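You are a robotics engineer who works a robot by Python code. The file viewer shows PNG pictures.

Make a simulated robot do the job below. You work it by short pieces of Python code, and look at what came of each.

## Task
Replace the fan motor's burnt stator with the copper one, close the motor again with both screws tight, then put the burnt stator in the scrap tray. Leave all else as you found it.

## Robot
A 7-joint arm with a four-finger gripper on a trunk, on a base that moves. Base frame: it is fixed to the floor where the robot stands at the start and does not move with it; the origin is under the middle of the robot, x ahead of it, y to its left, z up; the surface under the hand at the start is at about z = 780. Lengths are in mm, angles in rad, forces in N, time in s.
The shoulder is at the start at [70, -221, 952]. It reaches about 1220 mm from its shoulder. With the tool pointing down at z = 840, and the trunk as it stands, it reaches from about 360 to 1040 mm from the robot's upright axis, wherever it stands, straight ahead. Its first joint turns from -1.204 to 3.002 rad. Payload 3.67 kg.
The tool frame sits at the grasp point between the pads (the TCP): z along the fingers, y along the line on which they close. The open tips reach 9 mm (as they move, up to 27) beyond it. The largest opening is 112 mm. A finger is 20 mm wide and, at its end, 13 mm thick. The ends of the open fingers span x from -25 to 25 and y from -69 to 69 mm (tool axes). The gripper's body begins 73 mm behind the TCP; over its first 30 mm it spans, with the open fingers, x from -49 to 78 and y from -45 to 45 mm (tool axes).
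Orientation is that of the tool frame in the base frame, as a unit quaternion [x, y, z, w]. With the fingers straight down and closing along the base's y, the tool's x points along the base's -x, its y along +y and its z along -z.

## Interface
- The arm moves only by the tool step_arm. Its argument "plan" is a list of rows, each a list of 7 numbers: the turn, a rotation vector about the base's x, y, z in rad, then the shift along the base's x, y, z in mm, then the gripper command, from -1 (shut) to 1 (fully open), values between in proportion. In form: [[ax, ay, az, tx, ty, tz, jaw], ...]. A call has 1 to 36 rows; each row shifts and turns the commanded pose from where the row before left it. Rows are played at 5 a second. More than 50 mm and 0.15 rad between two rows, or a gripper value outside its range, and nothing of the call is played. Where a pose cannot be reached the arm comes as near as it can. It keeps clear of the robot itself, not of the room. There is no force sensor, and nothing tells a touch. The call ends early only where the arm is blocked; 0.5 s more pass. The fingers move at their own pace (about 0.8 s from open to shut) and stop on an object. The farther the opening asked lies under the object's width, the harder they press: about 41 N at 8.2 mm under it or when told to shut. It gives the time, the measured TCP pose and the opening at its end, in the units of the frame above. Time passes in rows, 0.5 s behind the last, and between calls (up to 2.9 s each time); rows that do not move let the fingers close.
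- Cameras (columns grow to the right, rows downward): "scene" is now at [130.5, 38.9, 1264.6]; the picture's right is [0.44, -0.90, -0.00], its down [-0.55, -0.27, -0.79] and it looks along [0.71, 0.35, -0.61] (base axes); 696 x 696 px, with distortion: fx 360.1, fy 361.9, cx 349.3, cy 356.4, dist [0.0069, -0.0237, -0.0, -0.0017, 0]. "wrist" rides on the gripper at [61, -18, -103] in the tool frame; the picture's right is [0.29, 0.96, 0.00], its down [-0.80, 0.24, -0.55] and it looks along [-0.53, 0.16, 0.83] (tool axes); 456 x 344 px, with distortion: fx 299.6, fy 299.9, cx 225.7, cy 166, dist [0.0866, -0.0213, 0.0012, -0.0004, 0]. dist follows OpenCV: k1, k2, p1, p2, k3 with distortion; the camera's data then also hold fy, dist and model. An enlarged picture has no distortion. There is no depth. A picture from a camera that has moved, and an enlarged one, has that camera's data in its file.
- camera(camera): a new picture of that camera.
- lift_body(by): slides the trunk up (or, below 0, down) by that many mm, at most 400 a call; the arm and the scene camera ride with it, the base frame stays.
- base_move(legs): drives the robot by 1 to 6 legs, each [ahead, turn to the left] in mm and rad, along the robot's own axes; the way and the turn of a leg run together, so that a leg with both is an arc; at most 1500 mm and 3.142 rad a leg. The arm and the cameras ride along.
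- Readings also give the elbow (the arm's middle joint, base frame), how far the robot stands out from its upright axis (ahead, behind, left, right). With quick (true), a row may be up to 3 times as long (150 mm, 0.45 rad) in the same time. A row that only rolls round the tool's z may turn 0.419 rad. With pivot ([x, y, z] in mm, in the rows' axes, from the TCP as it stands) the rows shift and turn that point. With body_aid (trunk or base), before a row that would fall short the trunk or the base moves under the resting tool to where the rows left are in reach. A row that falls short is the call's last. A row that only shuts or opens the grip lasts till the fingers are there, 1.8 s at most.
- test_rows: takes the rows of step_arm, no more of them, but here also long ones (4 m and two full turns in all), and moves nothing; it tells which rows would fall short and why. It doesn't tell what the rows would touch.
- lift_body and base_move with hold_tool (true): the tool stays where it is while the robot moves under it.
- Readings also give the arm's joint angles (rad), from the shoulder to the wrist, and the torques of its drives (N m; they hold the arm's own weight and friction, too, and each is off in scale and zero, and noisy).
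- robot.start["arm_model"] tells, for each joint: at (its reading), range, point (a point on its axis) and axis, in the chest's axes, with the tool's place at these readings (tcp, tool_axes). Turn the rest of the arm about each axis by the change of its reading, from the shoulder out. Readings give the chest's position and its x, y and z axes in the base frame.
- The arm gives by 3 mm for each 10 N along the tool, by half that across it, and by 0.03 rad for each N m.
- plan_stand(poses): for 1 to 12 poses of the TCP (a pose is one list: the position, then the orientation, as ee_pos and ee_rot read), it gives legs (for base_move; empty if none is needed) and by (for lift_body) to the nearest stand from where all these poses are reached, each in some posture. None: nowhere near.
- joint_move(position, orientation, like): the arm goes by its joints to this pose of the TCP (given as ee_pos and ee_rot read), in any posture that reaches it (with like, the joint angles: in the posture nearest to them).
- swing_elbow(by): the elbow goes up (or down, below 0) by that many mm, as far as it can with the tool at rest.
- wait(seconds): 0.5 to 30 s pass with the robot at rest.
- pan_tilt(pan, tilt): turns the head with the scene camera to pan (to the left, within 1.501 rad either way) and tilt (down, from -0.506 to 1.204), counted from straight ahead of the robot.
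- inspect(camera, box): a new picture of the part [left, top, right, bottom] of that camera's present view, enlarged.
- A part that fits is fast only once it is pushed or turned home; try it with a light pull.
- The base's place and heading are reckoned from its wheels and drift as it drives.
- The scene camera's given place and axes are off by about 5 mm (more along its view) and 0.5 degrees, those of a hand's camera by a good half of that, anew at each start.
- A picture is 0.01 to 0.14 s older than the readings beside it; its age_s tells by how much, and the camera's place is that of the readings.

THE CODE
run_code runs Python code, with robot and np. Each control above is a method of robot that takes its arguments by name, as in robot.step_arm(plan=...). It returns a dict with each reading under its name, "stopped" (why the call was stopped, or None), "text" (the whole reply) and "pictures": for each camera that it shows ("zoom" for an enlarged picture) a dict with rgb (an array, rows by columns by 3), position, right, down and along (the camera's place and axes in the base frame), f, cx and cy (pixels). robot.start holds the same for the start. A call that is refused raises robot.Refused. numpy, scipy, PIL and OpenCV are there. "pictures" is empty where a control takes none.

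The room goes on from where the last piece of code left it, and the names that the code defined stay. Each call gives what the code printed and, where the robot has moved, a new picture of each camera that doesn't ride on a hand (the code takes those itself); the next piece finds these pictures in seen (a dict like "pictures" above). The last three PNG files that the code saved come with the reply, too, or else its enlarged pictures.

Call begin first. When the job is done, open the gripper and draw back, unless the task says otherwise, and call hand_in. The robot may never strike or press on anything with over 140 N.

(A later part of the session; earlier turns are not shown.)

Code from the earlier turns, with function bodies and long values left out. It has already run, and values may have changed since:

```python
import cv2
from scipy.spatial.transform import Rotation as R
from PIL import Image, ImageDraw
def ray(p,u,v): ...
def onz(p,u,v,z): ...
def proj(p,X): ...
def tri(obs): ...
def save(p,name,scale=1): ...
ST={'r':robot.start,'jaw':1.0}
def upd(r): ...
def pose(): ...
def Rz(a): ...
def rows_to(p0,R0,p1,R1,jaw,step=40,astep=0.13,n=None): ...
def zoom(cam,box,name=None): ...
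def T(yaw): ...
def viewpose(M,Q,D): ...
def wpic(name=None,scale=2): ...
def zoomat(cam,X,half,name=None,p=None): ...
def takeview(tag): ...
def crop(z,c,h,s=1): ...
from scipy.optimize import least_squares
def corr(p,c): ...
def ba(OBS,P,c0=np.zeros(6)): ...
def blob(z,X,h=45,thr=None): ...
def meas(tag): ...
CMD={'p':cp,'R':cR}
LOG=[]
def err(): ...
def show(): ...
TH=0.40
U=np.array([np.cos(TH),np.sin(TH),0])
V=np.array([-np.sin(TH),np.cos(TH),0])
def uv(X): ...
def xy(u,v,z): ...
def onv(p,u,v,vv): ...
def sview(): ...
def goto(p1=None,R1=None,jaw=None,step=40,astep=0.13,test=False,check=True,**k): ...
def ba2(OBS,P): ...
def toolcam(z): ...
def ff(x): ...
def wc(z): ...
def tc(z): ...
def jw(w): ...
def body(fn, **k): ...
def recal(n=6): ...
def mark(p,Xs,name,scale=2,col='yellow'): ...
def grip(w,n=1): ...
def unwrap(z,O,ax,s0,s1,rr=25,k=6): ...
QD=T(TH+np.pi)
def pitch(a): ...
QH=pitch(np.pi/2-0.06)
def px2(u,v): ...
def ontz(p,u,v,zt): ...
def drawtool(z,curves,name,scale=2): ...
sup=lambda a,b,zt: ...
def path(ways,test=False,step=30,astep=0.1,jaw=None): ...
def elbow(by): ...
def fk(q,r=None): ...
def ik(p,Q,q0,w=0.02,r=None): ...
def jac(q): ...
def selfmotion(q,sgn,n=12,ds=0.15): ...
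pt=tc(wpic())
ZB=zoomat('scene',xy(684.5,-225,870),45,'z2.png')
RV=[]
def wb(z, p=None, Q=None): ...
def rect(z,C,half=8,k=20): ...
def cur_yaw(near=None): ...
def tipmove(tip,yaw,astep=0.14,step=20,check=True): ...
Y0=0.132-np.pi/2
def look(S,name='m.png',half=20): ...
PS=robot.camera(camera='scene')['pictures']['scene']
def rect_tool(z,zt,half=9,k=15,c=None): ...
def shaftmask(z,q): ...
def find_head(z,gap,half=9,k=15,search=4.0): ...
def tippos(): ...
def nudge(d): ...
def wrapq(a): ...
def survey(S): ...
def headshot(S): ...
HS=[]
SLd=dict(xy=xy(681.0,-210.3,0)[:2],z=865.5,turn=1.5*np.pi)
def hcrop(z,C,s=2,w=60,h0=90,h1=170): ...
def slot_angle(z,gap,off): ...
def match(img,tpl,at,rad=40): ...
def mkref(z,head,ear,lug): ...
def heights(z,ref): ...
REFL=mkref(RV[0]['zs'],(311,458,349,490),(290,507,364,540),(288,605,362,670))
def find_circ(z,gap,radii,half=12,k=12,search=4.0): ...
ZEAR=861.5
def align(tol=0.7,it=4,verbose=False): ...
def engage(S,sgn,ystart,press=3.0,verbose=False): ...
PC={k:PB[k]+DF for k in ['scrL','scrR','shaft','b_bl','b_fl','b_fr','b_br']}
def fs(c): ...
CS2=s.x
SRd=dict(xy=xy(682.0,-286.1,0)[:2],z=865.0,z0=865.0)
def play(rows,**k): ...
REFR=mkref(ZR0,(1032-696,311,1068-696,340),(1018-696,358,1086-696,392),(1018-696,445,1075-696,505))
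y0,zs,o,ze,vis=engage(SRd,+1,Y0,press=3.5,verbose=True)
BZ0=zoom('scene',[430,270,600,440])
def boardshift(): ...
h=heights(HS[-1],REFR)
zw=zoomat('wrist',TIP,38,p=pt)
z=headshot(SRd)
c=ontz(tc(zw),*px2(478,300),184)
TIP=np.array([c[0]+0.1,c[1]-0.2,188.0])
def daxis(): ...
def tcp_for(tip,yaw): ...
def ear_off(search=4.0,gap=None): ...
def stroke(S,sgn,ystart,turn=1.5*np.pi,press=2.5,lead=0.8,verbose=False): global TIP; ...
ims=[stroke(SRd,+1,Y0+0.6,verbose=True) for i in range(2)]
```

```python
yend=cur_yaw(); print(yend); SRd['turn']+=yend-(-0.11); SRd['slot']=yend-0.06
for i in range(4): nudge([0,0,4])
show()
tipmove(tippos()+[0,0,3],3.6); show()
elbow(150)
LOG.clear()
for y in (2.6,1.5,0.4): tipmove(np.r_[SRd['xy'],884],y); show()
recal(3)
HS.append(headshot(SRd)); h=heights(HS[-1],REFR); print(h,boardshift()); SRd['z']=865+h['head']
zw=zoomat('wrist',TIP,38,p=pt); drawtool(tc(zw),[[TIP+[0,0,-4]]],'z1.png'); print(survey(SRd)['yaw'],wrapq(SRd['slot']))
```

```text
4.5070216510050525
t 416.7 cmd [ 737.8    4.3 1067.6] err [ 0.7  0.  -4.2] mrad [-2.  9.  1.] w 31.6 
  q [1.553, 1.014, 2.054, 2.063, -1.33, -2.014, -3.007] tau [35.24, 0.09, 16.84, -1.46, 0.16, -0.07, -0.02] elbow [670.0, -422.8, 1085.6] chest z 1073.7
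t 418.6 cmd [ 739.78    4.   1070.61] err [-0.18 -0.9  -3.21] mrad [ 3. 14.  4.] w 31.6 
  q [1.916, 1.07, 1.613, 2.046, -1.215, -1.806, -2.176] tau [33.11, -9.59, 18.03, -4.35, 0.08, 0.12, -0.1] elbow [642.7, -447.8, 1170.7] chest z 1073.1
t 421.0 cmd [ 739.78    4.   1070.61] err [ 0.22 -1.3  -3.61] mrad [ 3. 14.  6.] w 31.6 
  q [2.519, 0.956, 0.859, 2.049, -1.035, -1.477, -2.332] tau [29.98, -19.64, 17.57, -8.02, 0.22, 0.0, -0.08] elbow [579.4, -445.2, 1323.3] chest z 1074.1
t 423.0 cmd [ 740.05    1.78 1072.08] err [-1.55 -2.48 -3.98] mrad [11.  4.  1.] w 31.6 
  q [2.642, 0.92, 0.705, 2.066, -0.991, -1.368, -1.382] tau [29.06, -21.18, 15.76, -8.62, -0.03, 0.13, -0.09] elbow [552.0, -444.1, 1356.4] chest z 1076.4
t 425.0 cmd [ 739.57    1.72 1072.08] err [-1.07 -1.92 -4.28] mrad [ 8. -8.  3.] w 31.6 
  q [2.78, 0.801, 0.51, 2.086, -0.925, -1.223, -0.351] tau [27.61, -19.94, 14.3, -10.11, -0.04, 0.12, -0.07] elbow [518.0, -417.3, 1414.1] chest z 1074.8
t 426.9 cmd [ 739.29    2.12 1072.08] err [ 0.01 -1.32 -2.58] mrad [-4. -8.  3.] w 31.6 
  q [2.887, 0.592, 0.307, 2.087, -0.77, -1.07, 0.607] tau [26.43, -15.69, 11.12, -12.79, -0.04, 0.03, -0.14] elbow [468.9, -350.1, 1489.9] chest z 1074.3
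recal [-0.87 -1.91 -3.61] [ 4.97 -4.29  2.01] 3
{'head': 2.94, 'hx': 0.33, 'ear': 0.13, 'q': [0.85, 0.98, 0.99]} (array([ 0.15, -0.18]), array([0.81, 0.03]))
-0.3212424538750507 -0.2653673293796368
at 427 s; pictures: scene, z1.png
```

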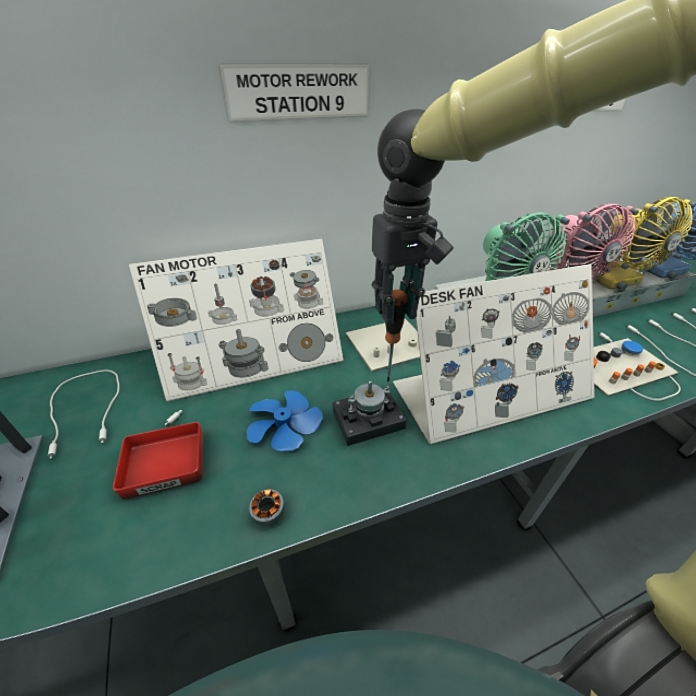

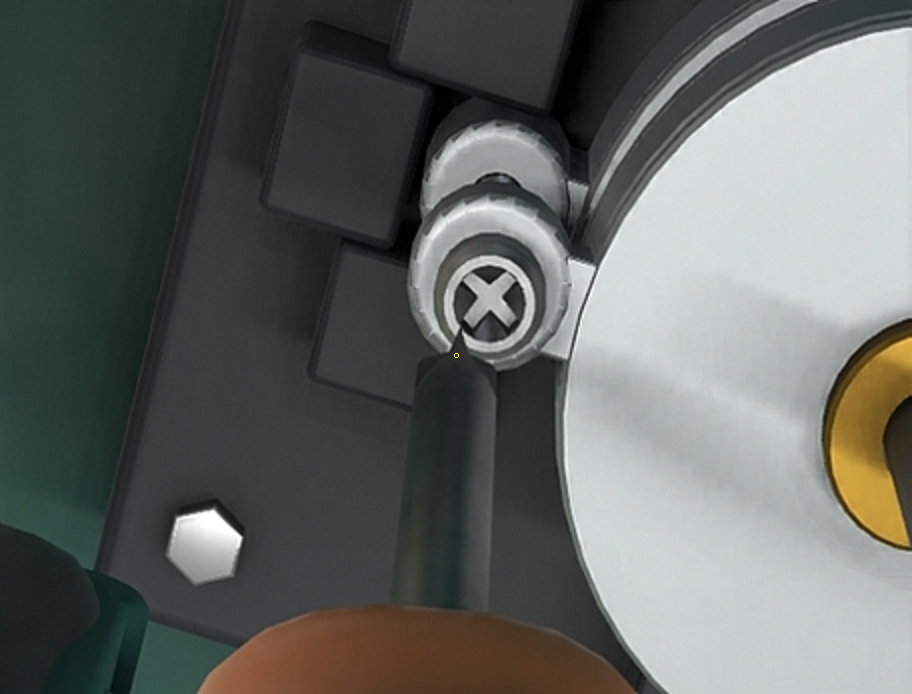

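```python
def recal(n=6):
    L=LOG[-n:]; dp=np.mean([np.array(l[2])-l[0] for l in L],0); D=np.array([(l[1].inv()*R.from_quat(l[3])).as_rotvec() for l in L]); dr=D.mean(0)
    CMD['p']=CMD['p']+dp; CMD['R']=CMD['R']*R.from_rotvec(dr); LOG.clear(); print('recal',dp,dr*1000,'sd',D.std(0)*1000,len(L))
TIP=np.array([4.3,1.8,188.])
for y in (1.5,0.9,0.2,-0.5,-1.2): tipmove(np.r_[SRd['xy'],884],y)
recal(5)
tipmove(np.r_[SRd['xy'],882],-0.3); show(); print(ear_off()[:2])
SRd['slot']=-0.30; SRd[('d',1)]=np.zeros(2)
def stroke_safe(S,sgn,lo=-1.7,hi=3.4,maxturn=1.5*np.pi,**k):
    if sgn>0: y0=lo+(S['slot']-lo)%(np.pi/2); turn=min(maxturn,hi-y0)
    else: y0=hi-(hi-S['slot'])%(np.pi/2); turn=min(maxturn,y0-lo)
    return stroke(S,sgn,y0,turn=turn,**k)
ims=[stroke_safe(SRd,+1,verbose=True) for i in range(3)]
Image.fromarray(np.hstack(ims)).save('m.png')
Image.fromarray(np.hstack([hcrop(z,np.r_[SRd['xy'],865],h0=80) for z in HS[-5:]])).save('m2.png')
```

```text
recal [-0.39  0.11 -0.48] [10.77 -2.48 -1.26] sd [3.1  1.16 0.93] 5
t 437.5 cmd [ 739.45    2.4  1070.06] err [0.55 0.9  1.14] mrad [ 0.  1. -1.] w 31.6 
  q [2.916, 0.433, 0.188, 2.072, -0.592, -0.988, 1.15] tau [26.98, -13.3, 8.01, -12.68, -0.01, 0.02, -0.07] elbow [440.8, -289.5, 1531.1] chest z 1075.3
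(array([ 0.49, -1.38,  0.  ]), 102.31864929199219)
  align [ 0.91 -0.61] 105
  align [-0.34 -0.11] 103
y0 -0.30 seat [0.33 0.08] z 864.2 | end [0.09 0.47] z 863.5 tq 0.04 | total 4.32 {'head': 3.31, 'hx': 0.21, 'ear': 0.02, 'q': [0.97, 0.98, 0.98]} d [-0.42 -0.13]
  align [-0.85 -1.03] 111
  align [-0.6 -0.7] 110
  align [0.23 0.05] 110
y0 -1.37 seat [-0.17  0.5 ] z 865.1 | end [-0.08  0.3 ] z 865.1 tq -0.05 | total 5.07 {'head': 3.94, 'hx': 0.35, 'ear': 0.07, 'q': [0.95, 0.97, 0.97]} d [-0.98 -0.83]
  align [-0.12 -0.2 ] 108
y0 -1.43 seat [-0.17  0.42] z 864.2 | end [-0.6  -0.04] z 865.9 tq -0.03 | total 5.82 {'head': 4.18, 'hx': 0.33, 'ear': 0.02, 'q': [0.96, 0.98, 0.97]} d [-0.98 -0.83]
at 486 s; pictures: scene, m.png, m2.png
```

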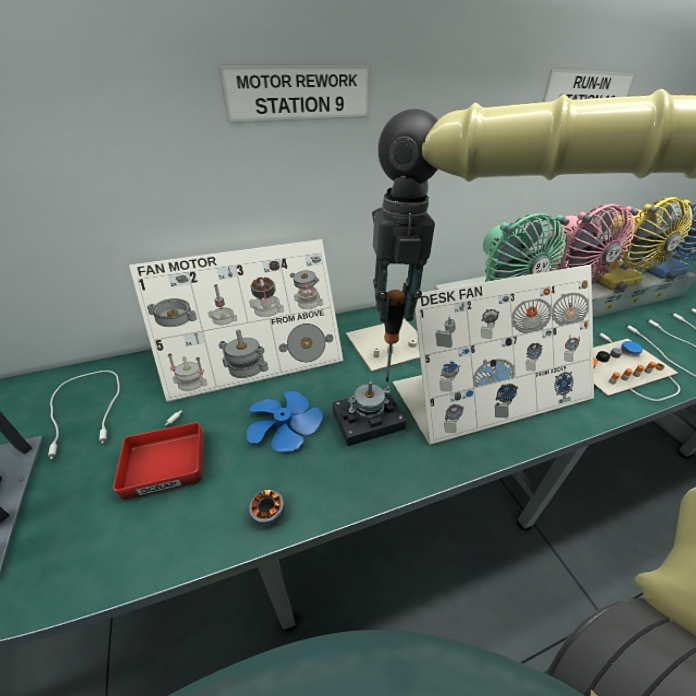

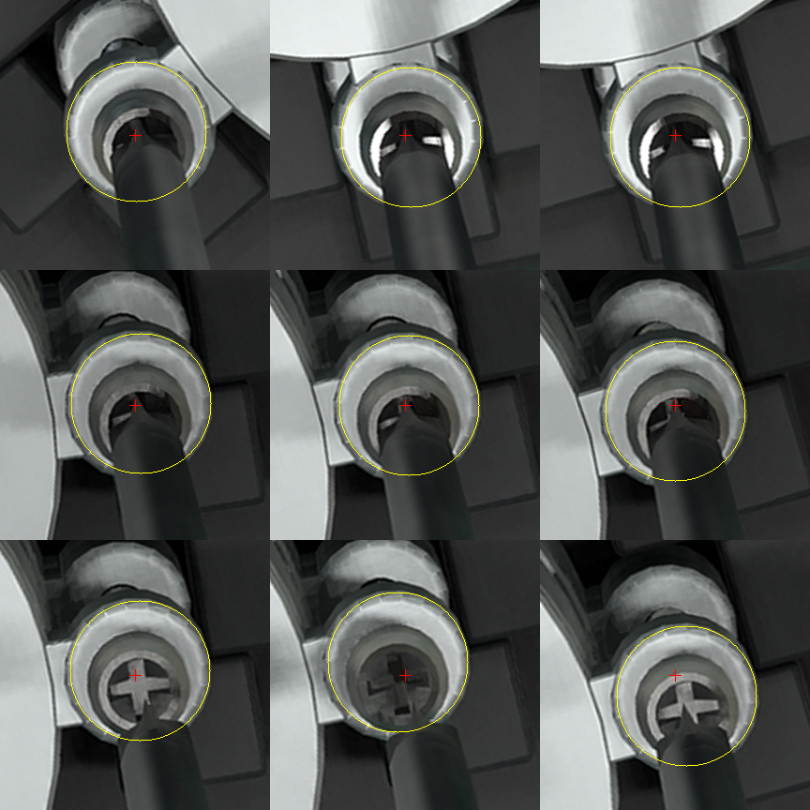

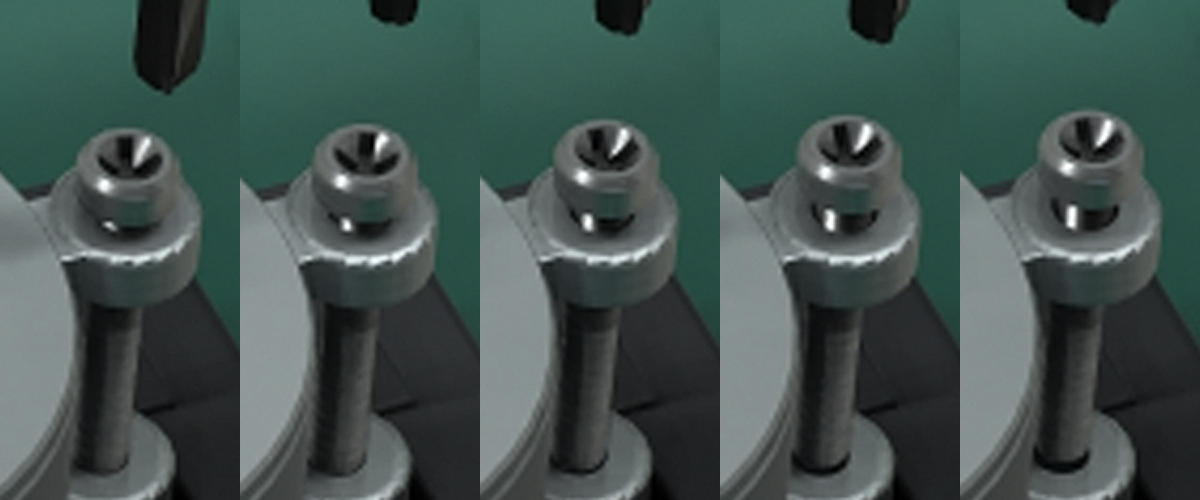

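```python
im=stroke_safe(SRd,+1,verbose=True)
tipmove(np.r_[SRd['xy'],925],cur_yaw(),step=15); tipmove(xy(640,-170,925),1.6); show()
z=zoomat('scene',xy(675,-245,858),29,'z1.png',p=PS); print(heights(headshot(SLd),REFL),heights(headshot(SRd),REFR))
```

```text
align [0.29 1.46] 105
  align [ 0.04 -0.04] 108
y0 -1.49 seat [-0.42 -0.25] z 864.9 | end [-0.19 -0.04] z 863.3 tq -0.07 | total 6.57 {'head': 4.01, 'hx': 0.64, 'ear': 0.1, 'q': [0.93, 0.98, 0.97]} d [-0.41 -0.67]
t 508.7 cmd [ 655.54   92.27 1113.06] err [-1.04 -0.17 -0.76] mrad [ 2.  0. -4.] w 31.6 
  q [2.77, 0.663, 0.695, 2.131, -0.794, -1.222, -0.274] tau [27.52, -13.84, 12.83, -11.63, 0.07, 0.09, -0.16] elbow [510.4, -356.2, 1455.5] chest z 1075.9
{'head': 3.47, 'hx': 0.22, 'ear': -0.02, 'q': [0.95, 0.99, 0.94]} {'head': 3.98, 'hx': 0.67, 'ear': 0.1, 'q': [0.94, 0.98, 0.97]}
at 509 s; pictures: scene, z1.png
```

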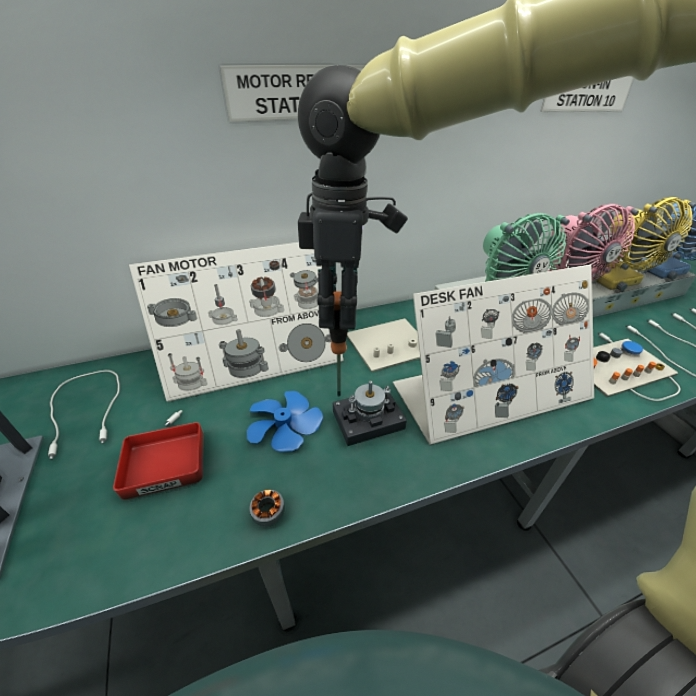

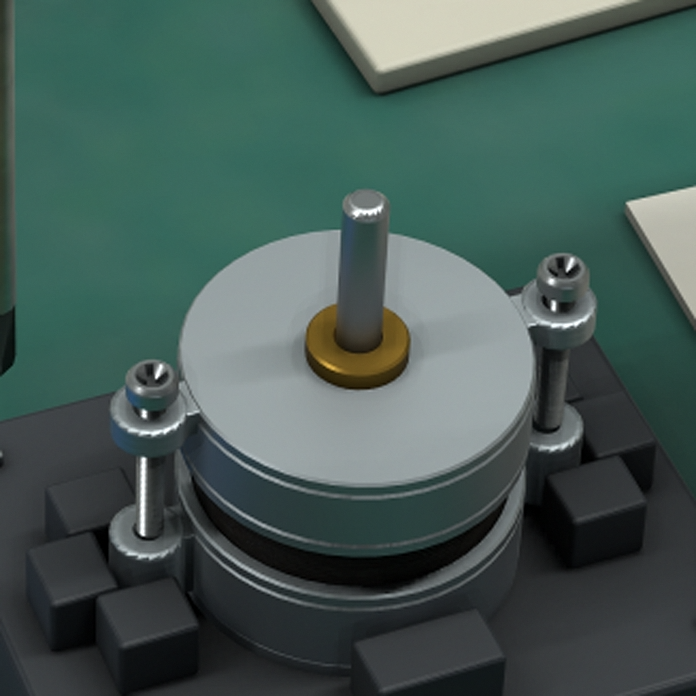

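```python
goto(xy(620,-80,1110),T(2.4)); show()
STAND_WORK=ST['r']['robot x, y, heading']; print(STAND_WORK,ST['r']['chest position'])
upd(robot.pan_tilt(pan=0.0,tilt=0.656))
r=body(robot.base_move,legs=[[-310,0]]); LOG.clear()
goto(xy(400,-60,1100),T(3.0)); show()
goto(xy(470,-50,1090),QD); show()
goto(xy(500,-20,1060),pitch(0.45)); show()
recal(3)
w=[(xy(510,-10,980),pitch(0.9)),(xy(510,-40,910),pitch(1.3)),(xy(470,-110,870),pitch(1.45)),(xy(455,-110,830),QH),(xy(455,-110,798),QH)]
print(path(w,test=True))
```

```text
t 510.5 cmd [ 602.21  167.75 1110.  ] err [-1.31 -0.25 -1.1 ] mrad [ 4. -1. -4.] w 31.6 
  q [2.606, 0.593, 0.949, 2.126, -0.817, -1.269, -0.857] tau [29.26, -8.12, 12.83, -11.89, 0.11, 0.2, -0.04] elbow [557.2, -300.1, 1450.6] chest z 1075.0
[75.2, 25.2, 0.4] [77.4, 28.5, 1075.0]
[-215.8, -95.8, 0.403] [-213.0, -94.4, 1075.8]
t 516.1 cmd [ 391.79  100.5  1100.  ] err [-0.89  0.2  -2.2 ] mrad [-2.  2. -1.] w 31.6 
  q [2.407, 0.55, 1.042, 1.918, -0.915, -1.351, -1.494] tau [37.75, -5.45, 15.63, -10.47, 0.11, 0.03, -0.03] elbow [331.8, -370.8, 1404.3] chest z 1075.0
t 517.6 cmd [ 452.37  136.97 1090.  ] err [-2.07  1.83 -0.1 ] mrad [-4. -1.  1.] w 31.6 
  q [2.269, 0.51, 1.122, 1.754, -0.993, -1.419, -2.079] tau [42.35, -4.35, 17.23, -9.06, -0.08, 0.16, -0.11] elbow [370.4, -330.7, 1363.5] chest z 1075.4
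t 518.9 cmd [ 468.32  176.29 1060.  ] err [ 0.28 -1.09 -0.9 ] mrad [-2.  1. -4.] w 31.6 
  q [2.323, 0.48, 1.037, 1.936, -1.442, -1.122, -1.785] tau [39.55, -4.3, 15.5, -9.59, -0.72, 0.29, 0.01] elbow [353.1, -323.9, 1387.1] chest z 1075.9
recal [-0.89  0.31 -1.07] [-3.04 -1.52  0.94] sd [0.73 0.51 1.48] 3
every row is in reach
at 519 s; pictures: scene
```

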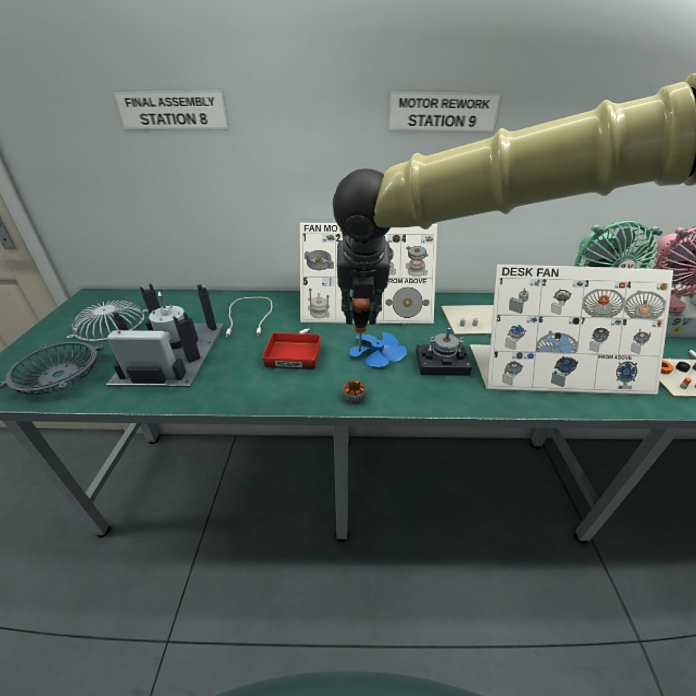

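```python
QP=pitch(np.pi/2-0.085)
path([(xy(510,-10,980),pitch(0.9)),(xy(510,-40,910),pitch(1.3)),(xy(470,-110,870),pitch(1.45)),(xy(445,-110,835),QP)]); show()
goto(xy(445,-110,812),step=10); show()
E3=wpic('w.png')
def edge_fit(p,z=783):
    # the table's bright front edge: look along columns for the thin bright line under the green top
    im=p['rgb'].astype(float); out=[]
    for vv in np.arange(-260,40,15):
        us=np.arange(455,510,0.25); X=np.array([xy(u,vv,z) for u in us]); q=proj(p,X)
        if q[:,0].min()<2 or q[:,0].max()>453 or q[:,1].max()>250: continue
        c=cv2.remap(p['rgb'],q[None,:,0].astype(np.float32),q[None,:,1].astype(np.float32),cv2.INTER_LINEAR)[0].astype(float)
        out.append((vv,us[c[:,0].argmax()],c[:,0].max()))
    return np.array(out)
print(edge_fit(wc(E3)).T)
```

```text
t 522.8 cmd [452.71  71.97 835.  ] err [ 1.39  1.13 -0.3 ] mrad [-0.  0. -1.] w 31.6 
  q [2.183, -0.262, 0.15, 2.335, -2.84, -1.648, 0.075] tau [38.21, 3.97, -1.68, 0.96, 0.12, -1.61, -0.09] elbow [278.7, 26.4, 1332.2] chest z 1074.6
t 523.9 cmd [452.71  71.97 812.  ] err [ 1.79 -0.17  0.5 ] mrad [ 0. -3. -1.] w 31.6 
  q [2.128, -0.271, 0.134, 2.313, -2.84, -1.677, 0.086] tau [39.3, 4.87, -1.73, 0.68, 0.15, -1.95, -0.06] elbow [288.3, 36.7, 1309.5] chest z 1074.6
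[[-245.   -230.   -215.   -200.   -185.   -170.   -155.   -140.   -125.   -110.    -95.    -80.    -65.    -50.    -35.  ]
 [ 478.5   477.75  478.    502.    490.5   465.    477.75  509.75  509.5   509.5   504.    499.    502.25  478.    478.  ]
 [ 165.    169.    187.     94.     62.     49.    224.    177.    229.    198.     56.     71.     85.    159.    158.  ]]
at 524 s; pictures: scene, w.png
```

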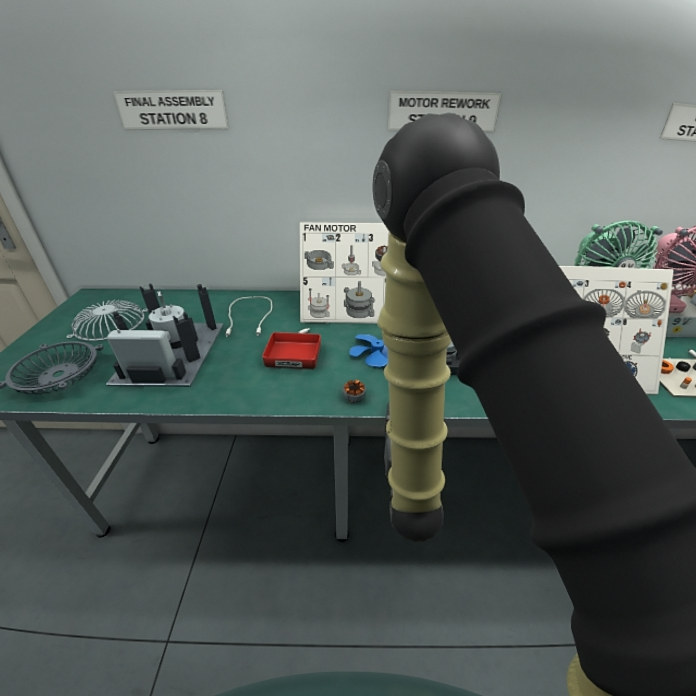

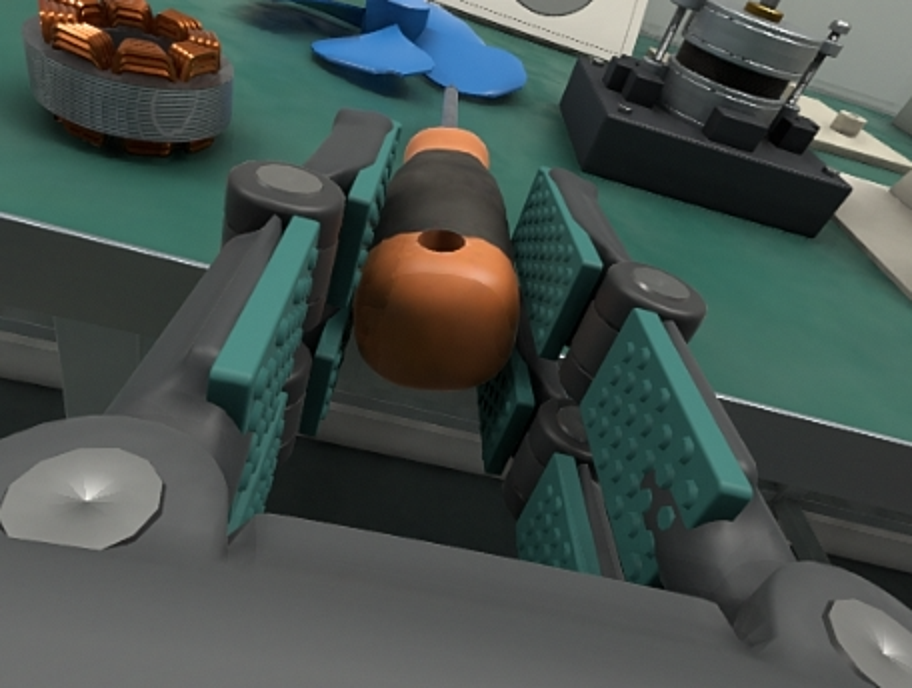

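```python
goto(xy(447.3,-110,802),step=5); goto(xy(447.3,-110,797.3),step=3); show(); print(edge_fit(wc(wpic())).T[1])
p0=wpic(); print(grip(28),grip(32),grip(37)); upd(robot.wait(seconds=1)); p1=wpic(); show()
Image.fromarray(np.hstack([p0['rgb'],p1['rgb']])).resize((1368,516)).save('w.png')
```

```text
t 525.5 cmd [454.83  72.87 797.3 ] err [-0.13  1.03  0.9 ] mrad [ 0. -3. -1.] w 31.6 
  q [2.094, -0.269, 0.133, 2.292, -2.84, -1.689, 0.08] tau [38.83, 3.99, -1.3, 0.91, 0.26, -1.94, -0.15] elbow [297.1, 39.7, 1293.4] chest z 1075.1
[479.25 479.75 479.5  479.25 501.75 480.25 480.   490.25 494.5  492.25 509.5  509.25 479.25 479.  ]
31.6 32.3 36.1
t 528.6 cmd [454.83  72.87 797.3 ] err [0.27 0.73 1.2 ] mrad [ 2. -2. -2.] w 36.1 
  q [2.094, -0.269, 0.131, 2.292, -2.843, -1.691, 0.082] tau [39.06, 4.24, -1.6, 1.59, 0.18, -1.72, -0.08] elbow [294.1, 40.0, 1292.9] chest z 1072.2
at 529 s; pictures: scene, w.png
```

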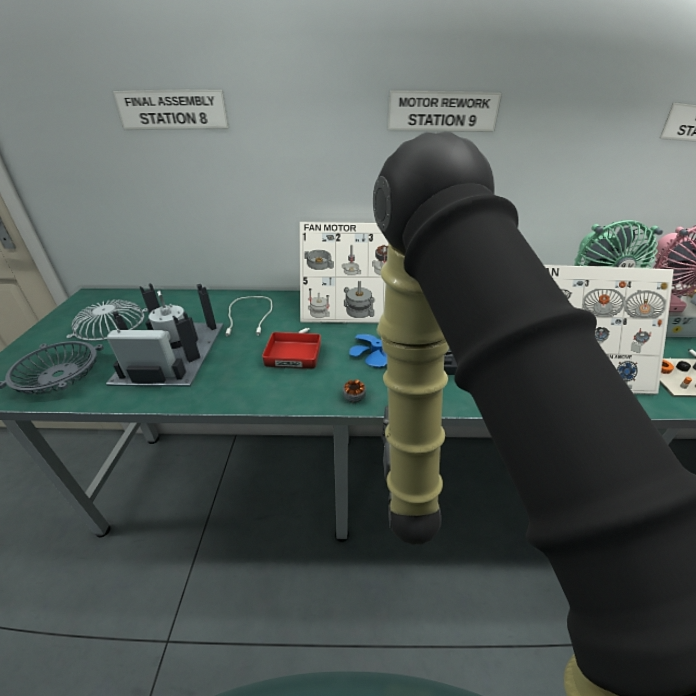

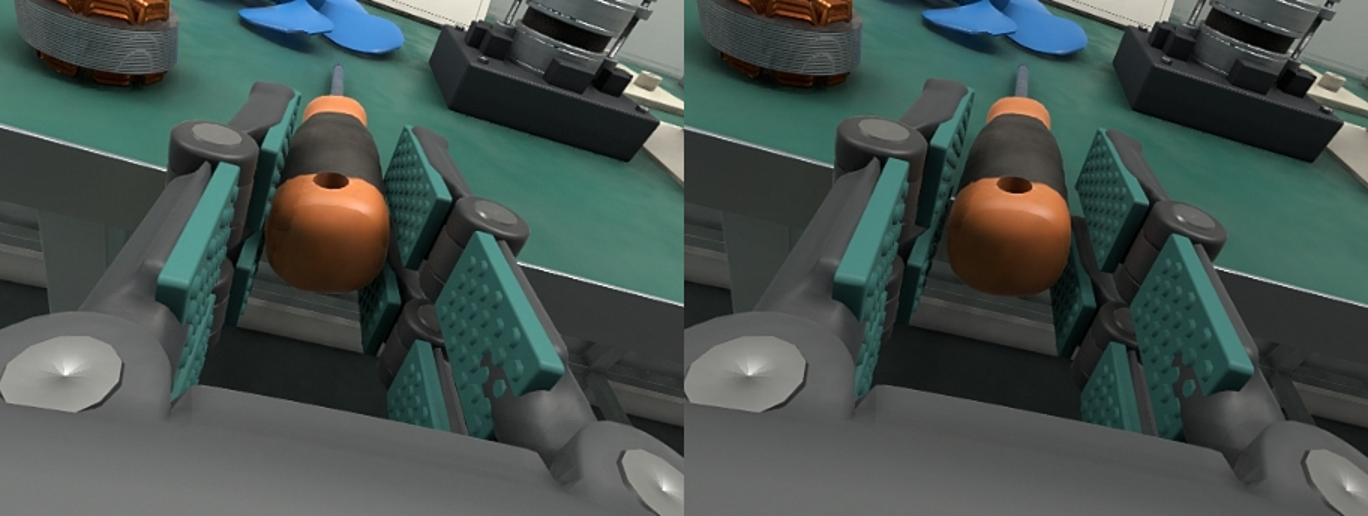

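```python
grip(56); upd(robot.wait(seconds=1)); PARK=dict(p=CMD['p'].copy(),R=CMD['R'],pic=wpic())
goto(xy(445,-110,820),step=8); 
path([(xy(450,-110,850),QP),(xy(470,-110,875),pitch(1.45)),(xy(510,-40,910),pitch(1.3)),(xy(510,-10,980),pitch(0.9))]); show()
elbow(-60)
path([(xy(500,-20,1030),pitch(0.45)),(xy(470,-50,1030),QD)]); show()
goto(xy(320,-80,1030),T(0.4)); show()
r=body(robot.base_move,legs=[[310,0]]); LOG.clear()
upd(robot.pan_tilt(pan=-0.35,tilt=0.70)); show(); print(uv(CMD['p']))
```

```text
t 534.2 cmd [473.64 189.39 980.  ] err [-0.84  0.31 -0.1 ] mrad [-2.  2.  6.] w 56.4 
  q [2.674, -0.14, 0.391, 2.143, -2.33, -0.496, -0.532] tau [32.64, 9.17, 0.3, -10.7, -0.36, -1.2, -0.04] elbow [147.8, -89.5, 1517.0] chest z 1072.5
t 535.9 cmd [473.64 189.39 980.  ] err [-1.04  0.61 -0.3 ] mrad [-2.  2.  6.] w 56.4 
  q [2.485, 0.194, 0.641, 2.143, -2.183, -0.822, -0.955] tau [35.94, 1.53, 8.63, -8.91, -0.83, -0.83, -0.06] elbow [278.1, -210.4, 1464.2] chest z 1074.0
t 538.3 cmd [ 452.37  136.97 1030.  ] err [ 0.53 -2.07  0.8 ] mrad [1. 4. 1.] w 56.4 
  q [2.405, 0.398, 0.82, 1.799, -0.841, -1.162, -2.196] tau [40.94, -4.47, 13.86, -10.44, 0.08, -0.02, -0.07] elbow [330.3, -297.3, 1420.7] chest z 1074.8
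t 543.7 cmd [ 325.89   50.93 1030.  ] err [-0.79  3.37  0.4 ] mrad [ 2.  2. -6.] w 56.4 
  q [2.95, -0.11, 0.257, 2.169, 0.087, -0.759, 0.216] tau [23.21, 7.35, -1.26, -12.64, -0.04, -0.04, -0.14] elbow [35.0, -157.0, 1572.4] chest z 1075.5
[73.9, 31.9, 0.404] [72.0, 29.1, 1074.8]
t 547.0 cmd [ 610.4  174.8 1030.9] err [ 1.3 -0.6  0.2] mrad [0. 0. 0.] w 56.4 
  q [2.95, -0.11, 0.257, 2.169, 0.086, -0.759, 0.215] tau [24.56, 7.02, -1.65, -12.55, 0.02, 0.07, -0.1] elbow [320.2, -39.1, 1576.1] chest z 1074.7
[ 630.29  -76.7  1030.9 ]
at 547 s; pictures: scene
```

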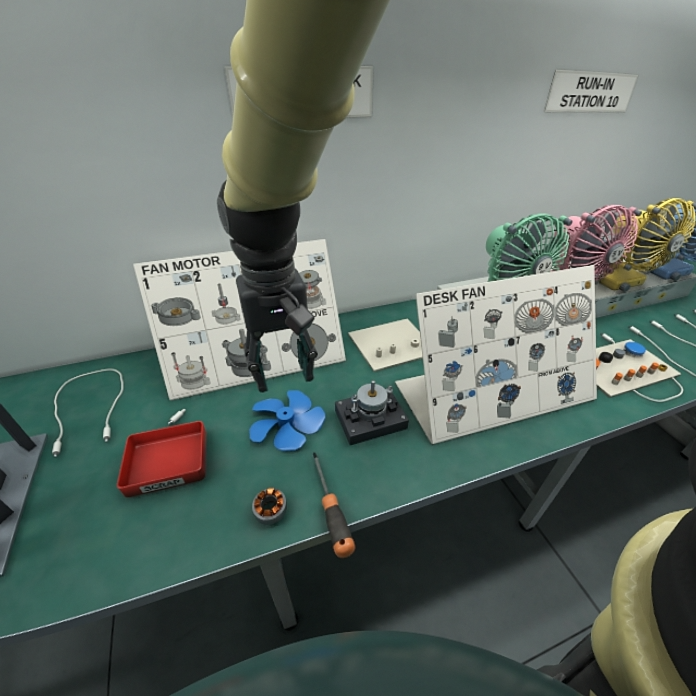

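```python
YC=TH-np.pi/2; QC=T(YC)
MC=xy(681.6,-248.4,861)
goto(xy(660,-150,1020),T(-0.4),jaw=jw(100)); show()
goto(xy(682,-200,1000),QC); show()
goto(xy(682,-200,960),QC); show()
goto(xy(682,-225,945),QC); show()
recal(4)
goto(xy(682,-225,940),QC); show()
C1=wpic('w.png'); C1c=(CMD['p'].copy(),CMD['R'])
C1z=zoomat('wrist',MC,114,p=wb(C1)); save(C1z,'z1.png',2)
```

```text
t 549.5 cmd [ 666.31  118.86 1020.  ] err [ 1.59 -1.96  0.2 ] mrad [-2.  2. -1.] w 99.9 
  q [2.904, -0.19, 0.035, 2.145, 0.257, -0.768, 0.695] tau [26.1, 6.15, -4.44, -12.84, -0.02, -0.04, -0.09] elbow [328.0, 0.6, 1562.5] chest z 1075.3
t 551.3 cmd [ 706.05   81.37 1000.  ] err [2.25 0.03 0.8 ] mrad [ 2.  3. -6.] w 99.9 
  q [2.826, -0.246, -0.115, 2.117, 0.393, -0.77, 1.251] tau [29.38, 5.15, -5.31, -11.86, -0.01, 0.11, -0.13] elbow [353.7, 40.3, 1544.2] chest z 1075.5
t 552.2 cmd [706.05  81.37 960.  ] err [ 1.95  0.53 -0.1 ] mrad [-1.  3. -4.] w 99.9 
  q [2.765, -0.236, -0.103, 2.138, 0.412, -0.686, 1.237] tau [30.36, 5.28, -5.59, -10.69, 0.11, 0.16, -0.06] elbow [382.3, 44.5, 1533.0] chest z 1075.5
t 552.9 cmd [715.78  58.34 945.  ] err [1.02 0.26 0.7 ] mrad [ 3.  5. -4.] w 99.9 
  q [2.735, -0.199, -0.133, 2.147, 0.4, -0.648, 1.203] tau [31.04, 3.71, -5.36, -10.04, -0.01, 0.02, -0.01] elbow [401.1, 33.3, 1527.4] chest z 1075.5
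recal [ 1.7  -0.29  0.4 ] [2.66 2.62 3.66] sd [0.43 1.7  1.85] 4
t 553.8 cmd [715.78  58.34 940.  ] err [-0.08 -1.34  0.1 ] mrad [-0. -0.  4.] w 99.9 
  q [2.73, -0.197, -0.131, 2.154, 0.4, -0.63, 1.197] tau [30.85, 2.51, -5.09, -9.95, 0.11, 0.03, -0.09] elbow [407.1, 34.1, 1528.6] chest z 1075.5
at 554 s; pictures: scene, w.png, z1.png
```

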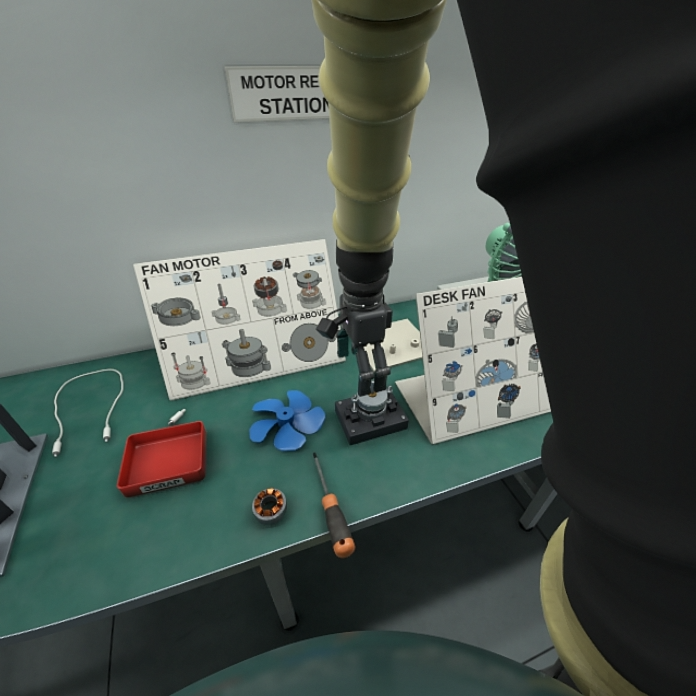

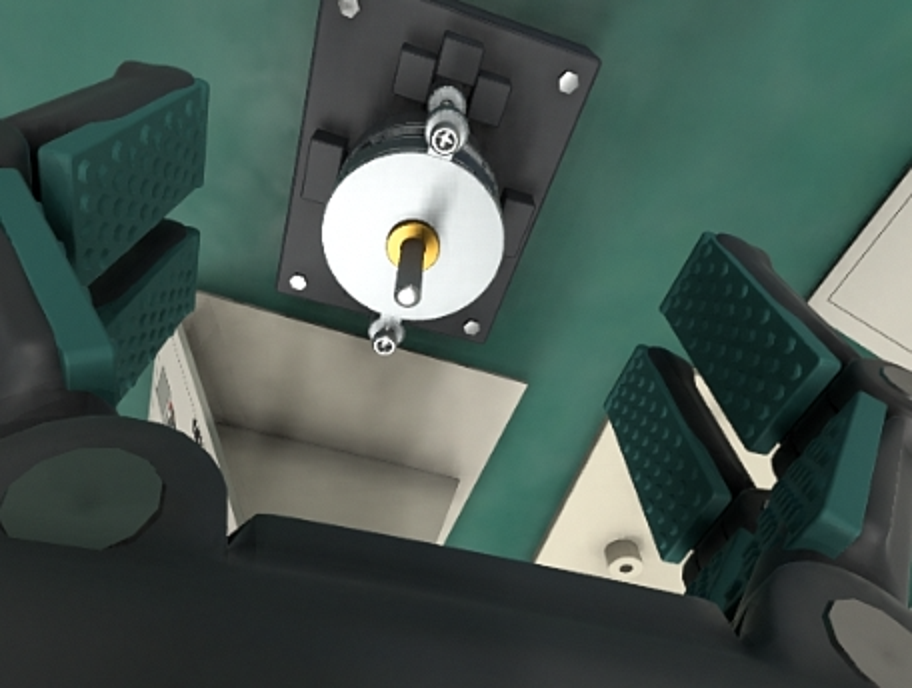

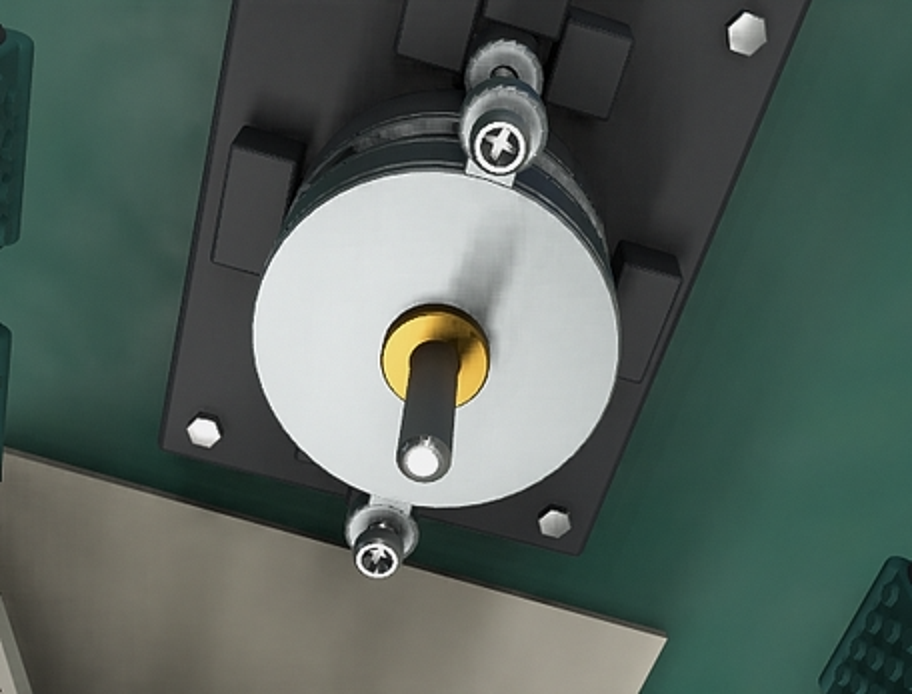

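```python
def circle_pts(C,r,n=90,a0=0,a1=2*np.pi,e1=U,e2=V):
    a=np.linspace(a0,a1,n,endpoint=abs(a1-a0)<6.2); return np.array(C)+r*(np.cos(a)[:,None]*e1+np.sin(a)[:,None]*e2),a
def fit_circle(p,C,r,pol=-1,win=2.0,fit='xyr',arcs=None,it=3,e1=U,e2=V,minmag=4):
    g=cv2.GaussianBlur(p['rgb'].astype(np.float32).mean(2),(0,0),0.6); C=np.array(C,float); nrm=np.cross(e1,e2)
    for k in range(it):
        A=np.linspace(0,2*np.pi,180,endpoint=False)
        if arcs is not None: A=np.array([a for a in A if any((np.degrees(a)-lo)%360<=(hi-lo) for lo,hi in arcs)])
        D=np.cos(A)[:,None]*e1+np.sin(A)[:,None]*e2; t=np.arange(-win,win+1e-6,0.05)
        X=C+D[:,None,:]*(r+t)[None,:,None]; q=proj(p,X.reshape(-1,3)).reshape(len(A),len(t),2).astype(np.float32)
        prof=cv2.remap(g,q[...,0],q[...,1],cv2.INTER_CUBIC); d=cv2.GaussianBlur(np.gradient(prof,axis=1)/0.05,(9,1),2)
        d=abs(d) if pol==0 else d*pol
        j=d.argmax(1); mag=d.max(1); H,W=g.shape
        qq=q[np.arange(len(A)),j]; ok=(mag>minmag)&(j>0)&(j<len(t)-1)&(qq[:,0]>2)&(qq[:,0]<W-3)&(qq[:,1]>2)&(qq[:,1]<H-3); qq=qq[ok]
        rays=np.array([ray(p,*x)[1] for x in qq]); o=np.array(p['position'])
        def f(x):
            c=C+x[0]*e1+x[1]*e2+(x[2]*nrm if fit=='xyz' else 0); rr=r+(x[2] if fit=='xyr' else 0)
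            P_=o+rays*(((c-o)@nrm)/(rays@nrm))[:,None]; return np.r_[np.linalg.norm(P_-c,axis=1)-rr,1e-3*x[2]]
        s=least_squares(f,np.zeros(3),loss='cauchy',f_scale=0.12)
        C=C+s.x[0]*e1+s.x[1]*e2+(s.x[2]*nrm if fit=='xyz' else 0); r=r+(s.x[2] if fit=='xyr' else 0); win=max(0.8,win*0.6)
    return C,r,int((abs(s.fun)<0.2).sum()),len(A)
def overlay(p,curves,name,scale=2): drawtool(p,curves,name,scale)
a=wb(C1,*C1c); az=wb(C1z,*C1c)
bl={'b_bl':(a,px2(569,82)),'b_fl':(a,px2(348,7)),'b_fr':(a,px2(298,283)),'b_br':(a,px2(472,327))}
B_=[onz(p_,*q,814) for p_,q in bl.values()]; print([uv(b) for b in B_], uv(np.mean(B_,0)))
print([np.linalg.norm(B_[i]-B_[(i+1)%4]) for i in range(4)])
c0=onz(az,*px2(437,340),861); Cc,rc,n,N=fit_circle(az,c0,29.5,win=3); print('cap',uv(Cc),rc,n,N)
print('shaft top',uv(onz(az,*px2(422,461),896)),'scr',uv(onz(az,*px2(499,149),868.5)),uv(onz(az,*px2(376,560),868.5)))
print('board',uv(onz(a,*px2(527,385),786)),uv(onz(a,*px2(200,292),786)))
overlay(az,[circle_pts(Cc,rc)[0]]+[circle_pts(Cc-[0,0,h],rc,30,0.4,2.7)[0] for h in (10,20,30,40)],'z1.png')
```

```text
[array([ 719.59, -196.66,  814.  ]), array([ 640.17, -196.65,  814.  ]), array([ 639.23, -305.49,  814.  ]), array([ 718.39, -305.4 ,  814.  ])] [ 679.35 -251.05  814.  ]
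[np.float64(79.41983598290182), np.float64(108.83771502188998), np.float64(79.16435362891907), np.float64(108.74670818962058)]
cap [ 679.11 -250.83  861.  ] 29.869514401403745 173 180
shaft top [ 679.11 -250.87  896.  ] scr [ 679.18 -213.85  868.5 ] [ 678.64 -288.71  868.5 ]
board [ 764.97 -349.89  786.  ] [ 591.57 -341.4   786.  ]
at 554 s; pictures: z1.png
```

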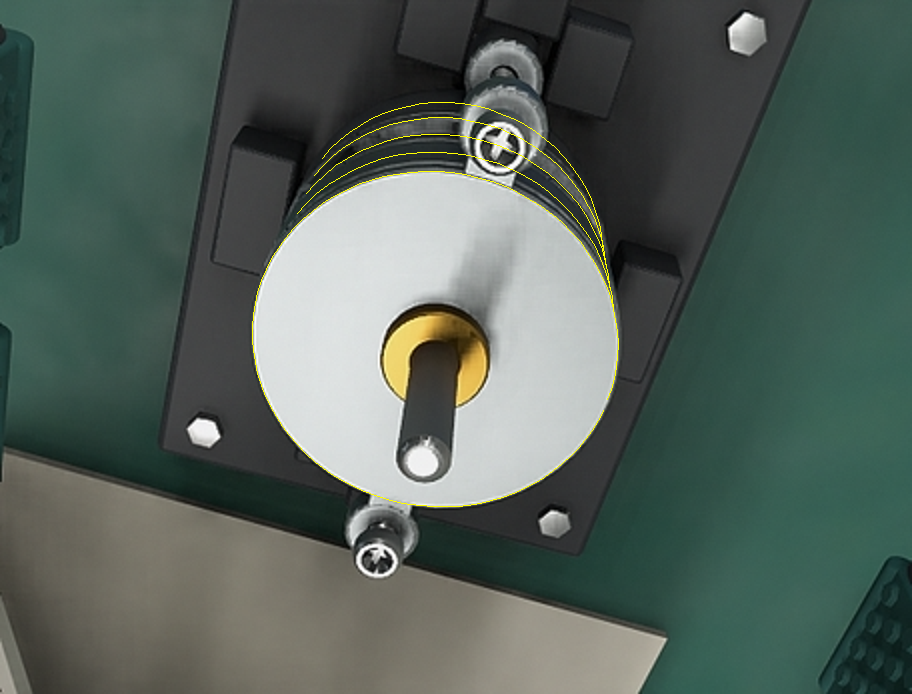

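```python
zb=corr(RV[0]['zs'],CS2); zb2=corr(ZB,CS2)
c=onz(zb2,436,389,861); Cb,rb,n,N=fit_circle(zb2,c,30,win=3,pol=0,arcs=[(200,340),(20,70),(110,160)]); print(uv(Cb),rb,n,N, uv(PC['shaft']))
Cb=np.r_[PC['shaft'][:2],0]
d=np.array(zb2['position'])-Cb; ang=np.arctan2(d@V,d@U)
im=Image.fromarray(zb2['rgb']).resize((1392*1,1392*1),Image.BICUBIC); dr=ImageDraw.Draw(im)
for h in range(805,870,5):
    pts=circle_pts(Cb+[0,0,h],30.3,5,ang-0.08,ang+0.08)[0]; q=(proj(zb2,pts)+0.5)*2-0.5
    dr.line([tuple(x) for x in q],fill='yellow'); dr.text(tuple(q[-1]+[4,-5]),str(h),fill='yellow')
for k in ('scrL',):
  for h in range(815,870,5):
    q=(proj(zb2,np.r_[PC[k][:2],h])+0.5)*2-0.5; dr.line([q[0]-60,q[1],q[0],q[1]],fill='red'); dr.text((q[0]-85,q[1]-5),str(h),fill='red')
im.crop((450,520,1250,1320)).save('m.png')
```

```text
[ 680.96 -248.01  861.  ] 30.712208656036506 84 123 [ 681.62 -248.56  895.96]
at 554 s; pictures: m.png
```

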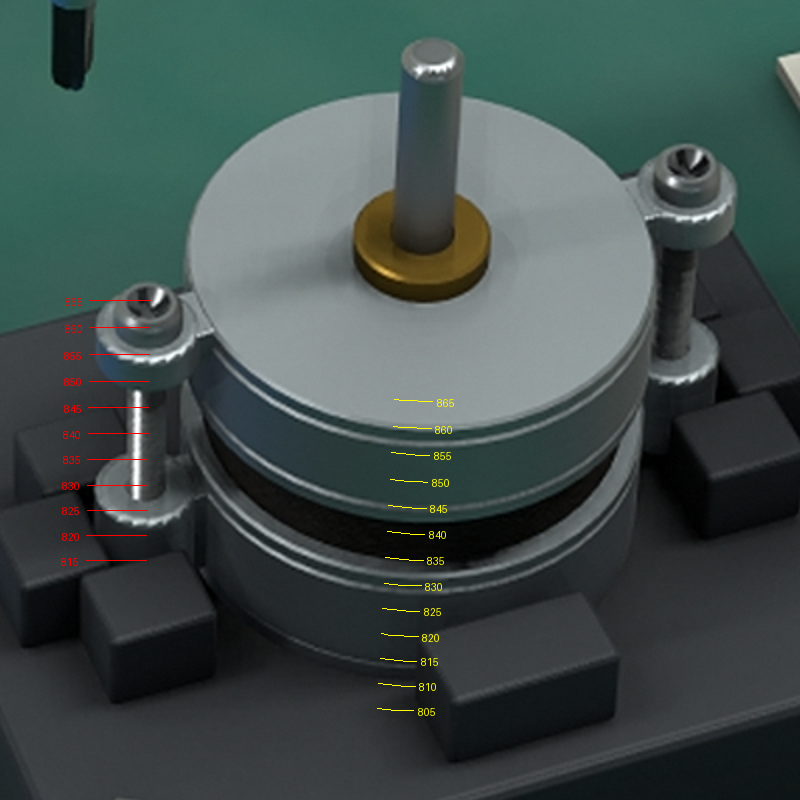

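```python
EX=np.array([1.,0,0]); EY=np.array([0,1.,0])
def tool_circle(Cw,r,fit='xyz',half=150,pol=-1,win=3,arcs=None,name=None,z=None):
    # fit a level circle in the tool frame; Cw = guess in the base frame
    Ct=CMD['R'].inv().apply(np.array(Cw)-CMD['p'])
    if z is None: z=zoomat('wrist',Ct,half,p=pt)
    C,rr,n,N=fit_circle(tc(z),Ct,r,pol=pol,win=win,fit=fit,arcs=arcs,e1=EX,e2=EY)
    if name: overlay(tc(z),[circle_pts(C,rr,e1=EX,e2=EY)[0],[C]],name)
    return C,rr,n,N,z
def tobase(Ct): return CMD['p']+CMD['R'].apply(Ct)
MC=xy(679.1,-251.0,860)
goto(np.r_[MC[:2],935],jaw=jw(80)); goto(np.r_[MC[:2],900],step=12); show()
C,rr,n,N,z=tool_circle(MC,30.1,name='z1.png'); print(C,rr,n,N,uv(tobase(C)))
goto(np.r_[MC[:2],869],step=8); show()
C,rr,n,N,z=tool_circle(MC,30.1,name='z2.png'); print(C,rr,n,N,uv(tobase(C)))
PS=robot.camera(camera='scene')['pictures']['scene']; zoomat('scene',MC,40,'m.png',p=PS)
```

```text
t 555.8 cmd [723.24  33.27 900.  ] err [-0.44 -0.57 -0.4 ] mrad [-0. -0.  4.] w 80.3 
  q [2.658, -0.147, -0.154, 2.171, 0.398, -0.539, 1.154] tau [32.51, 1.88, -4.14, -8.74, 0.1, 0.15, -0.04] elbow [449.5, 23.0, 1512.8] chest z 1075.5
[-1.61  0.73 39.27] 30.1 165 180 [ 679.83 -252.61  860.73]
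t 557.0 cmd [723.24  33.27 869.  ] err [-1.24  0.03 -0.2 ] mrad [-0. -0.  4.] w 80.3 
  q [2.608, -0.131, -0.143, 2.176, 0.408, -0.48, 1.143] tau [35.06, 1.13, -3.98, -8.14, 0.13, 0.19, -0.19] elbow [470.7, 23.9, 1501.8] chest z 1075.5
[-0.94  1.27 10.71] 30.1 139 180 [ 680.37 -251.94  858.29]
at 557 s; pictures: scene, z1.png, z2.png, m.png
```

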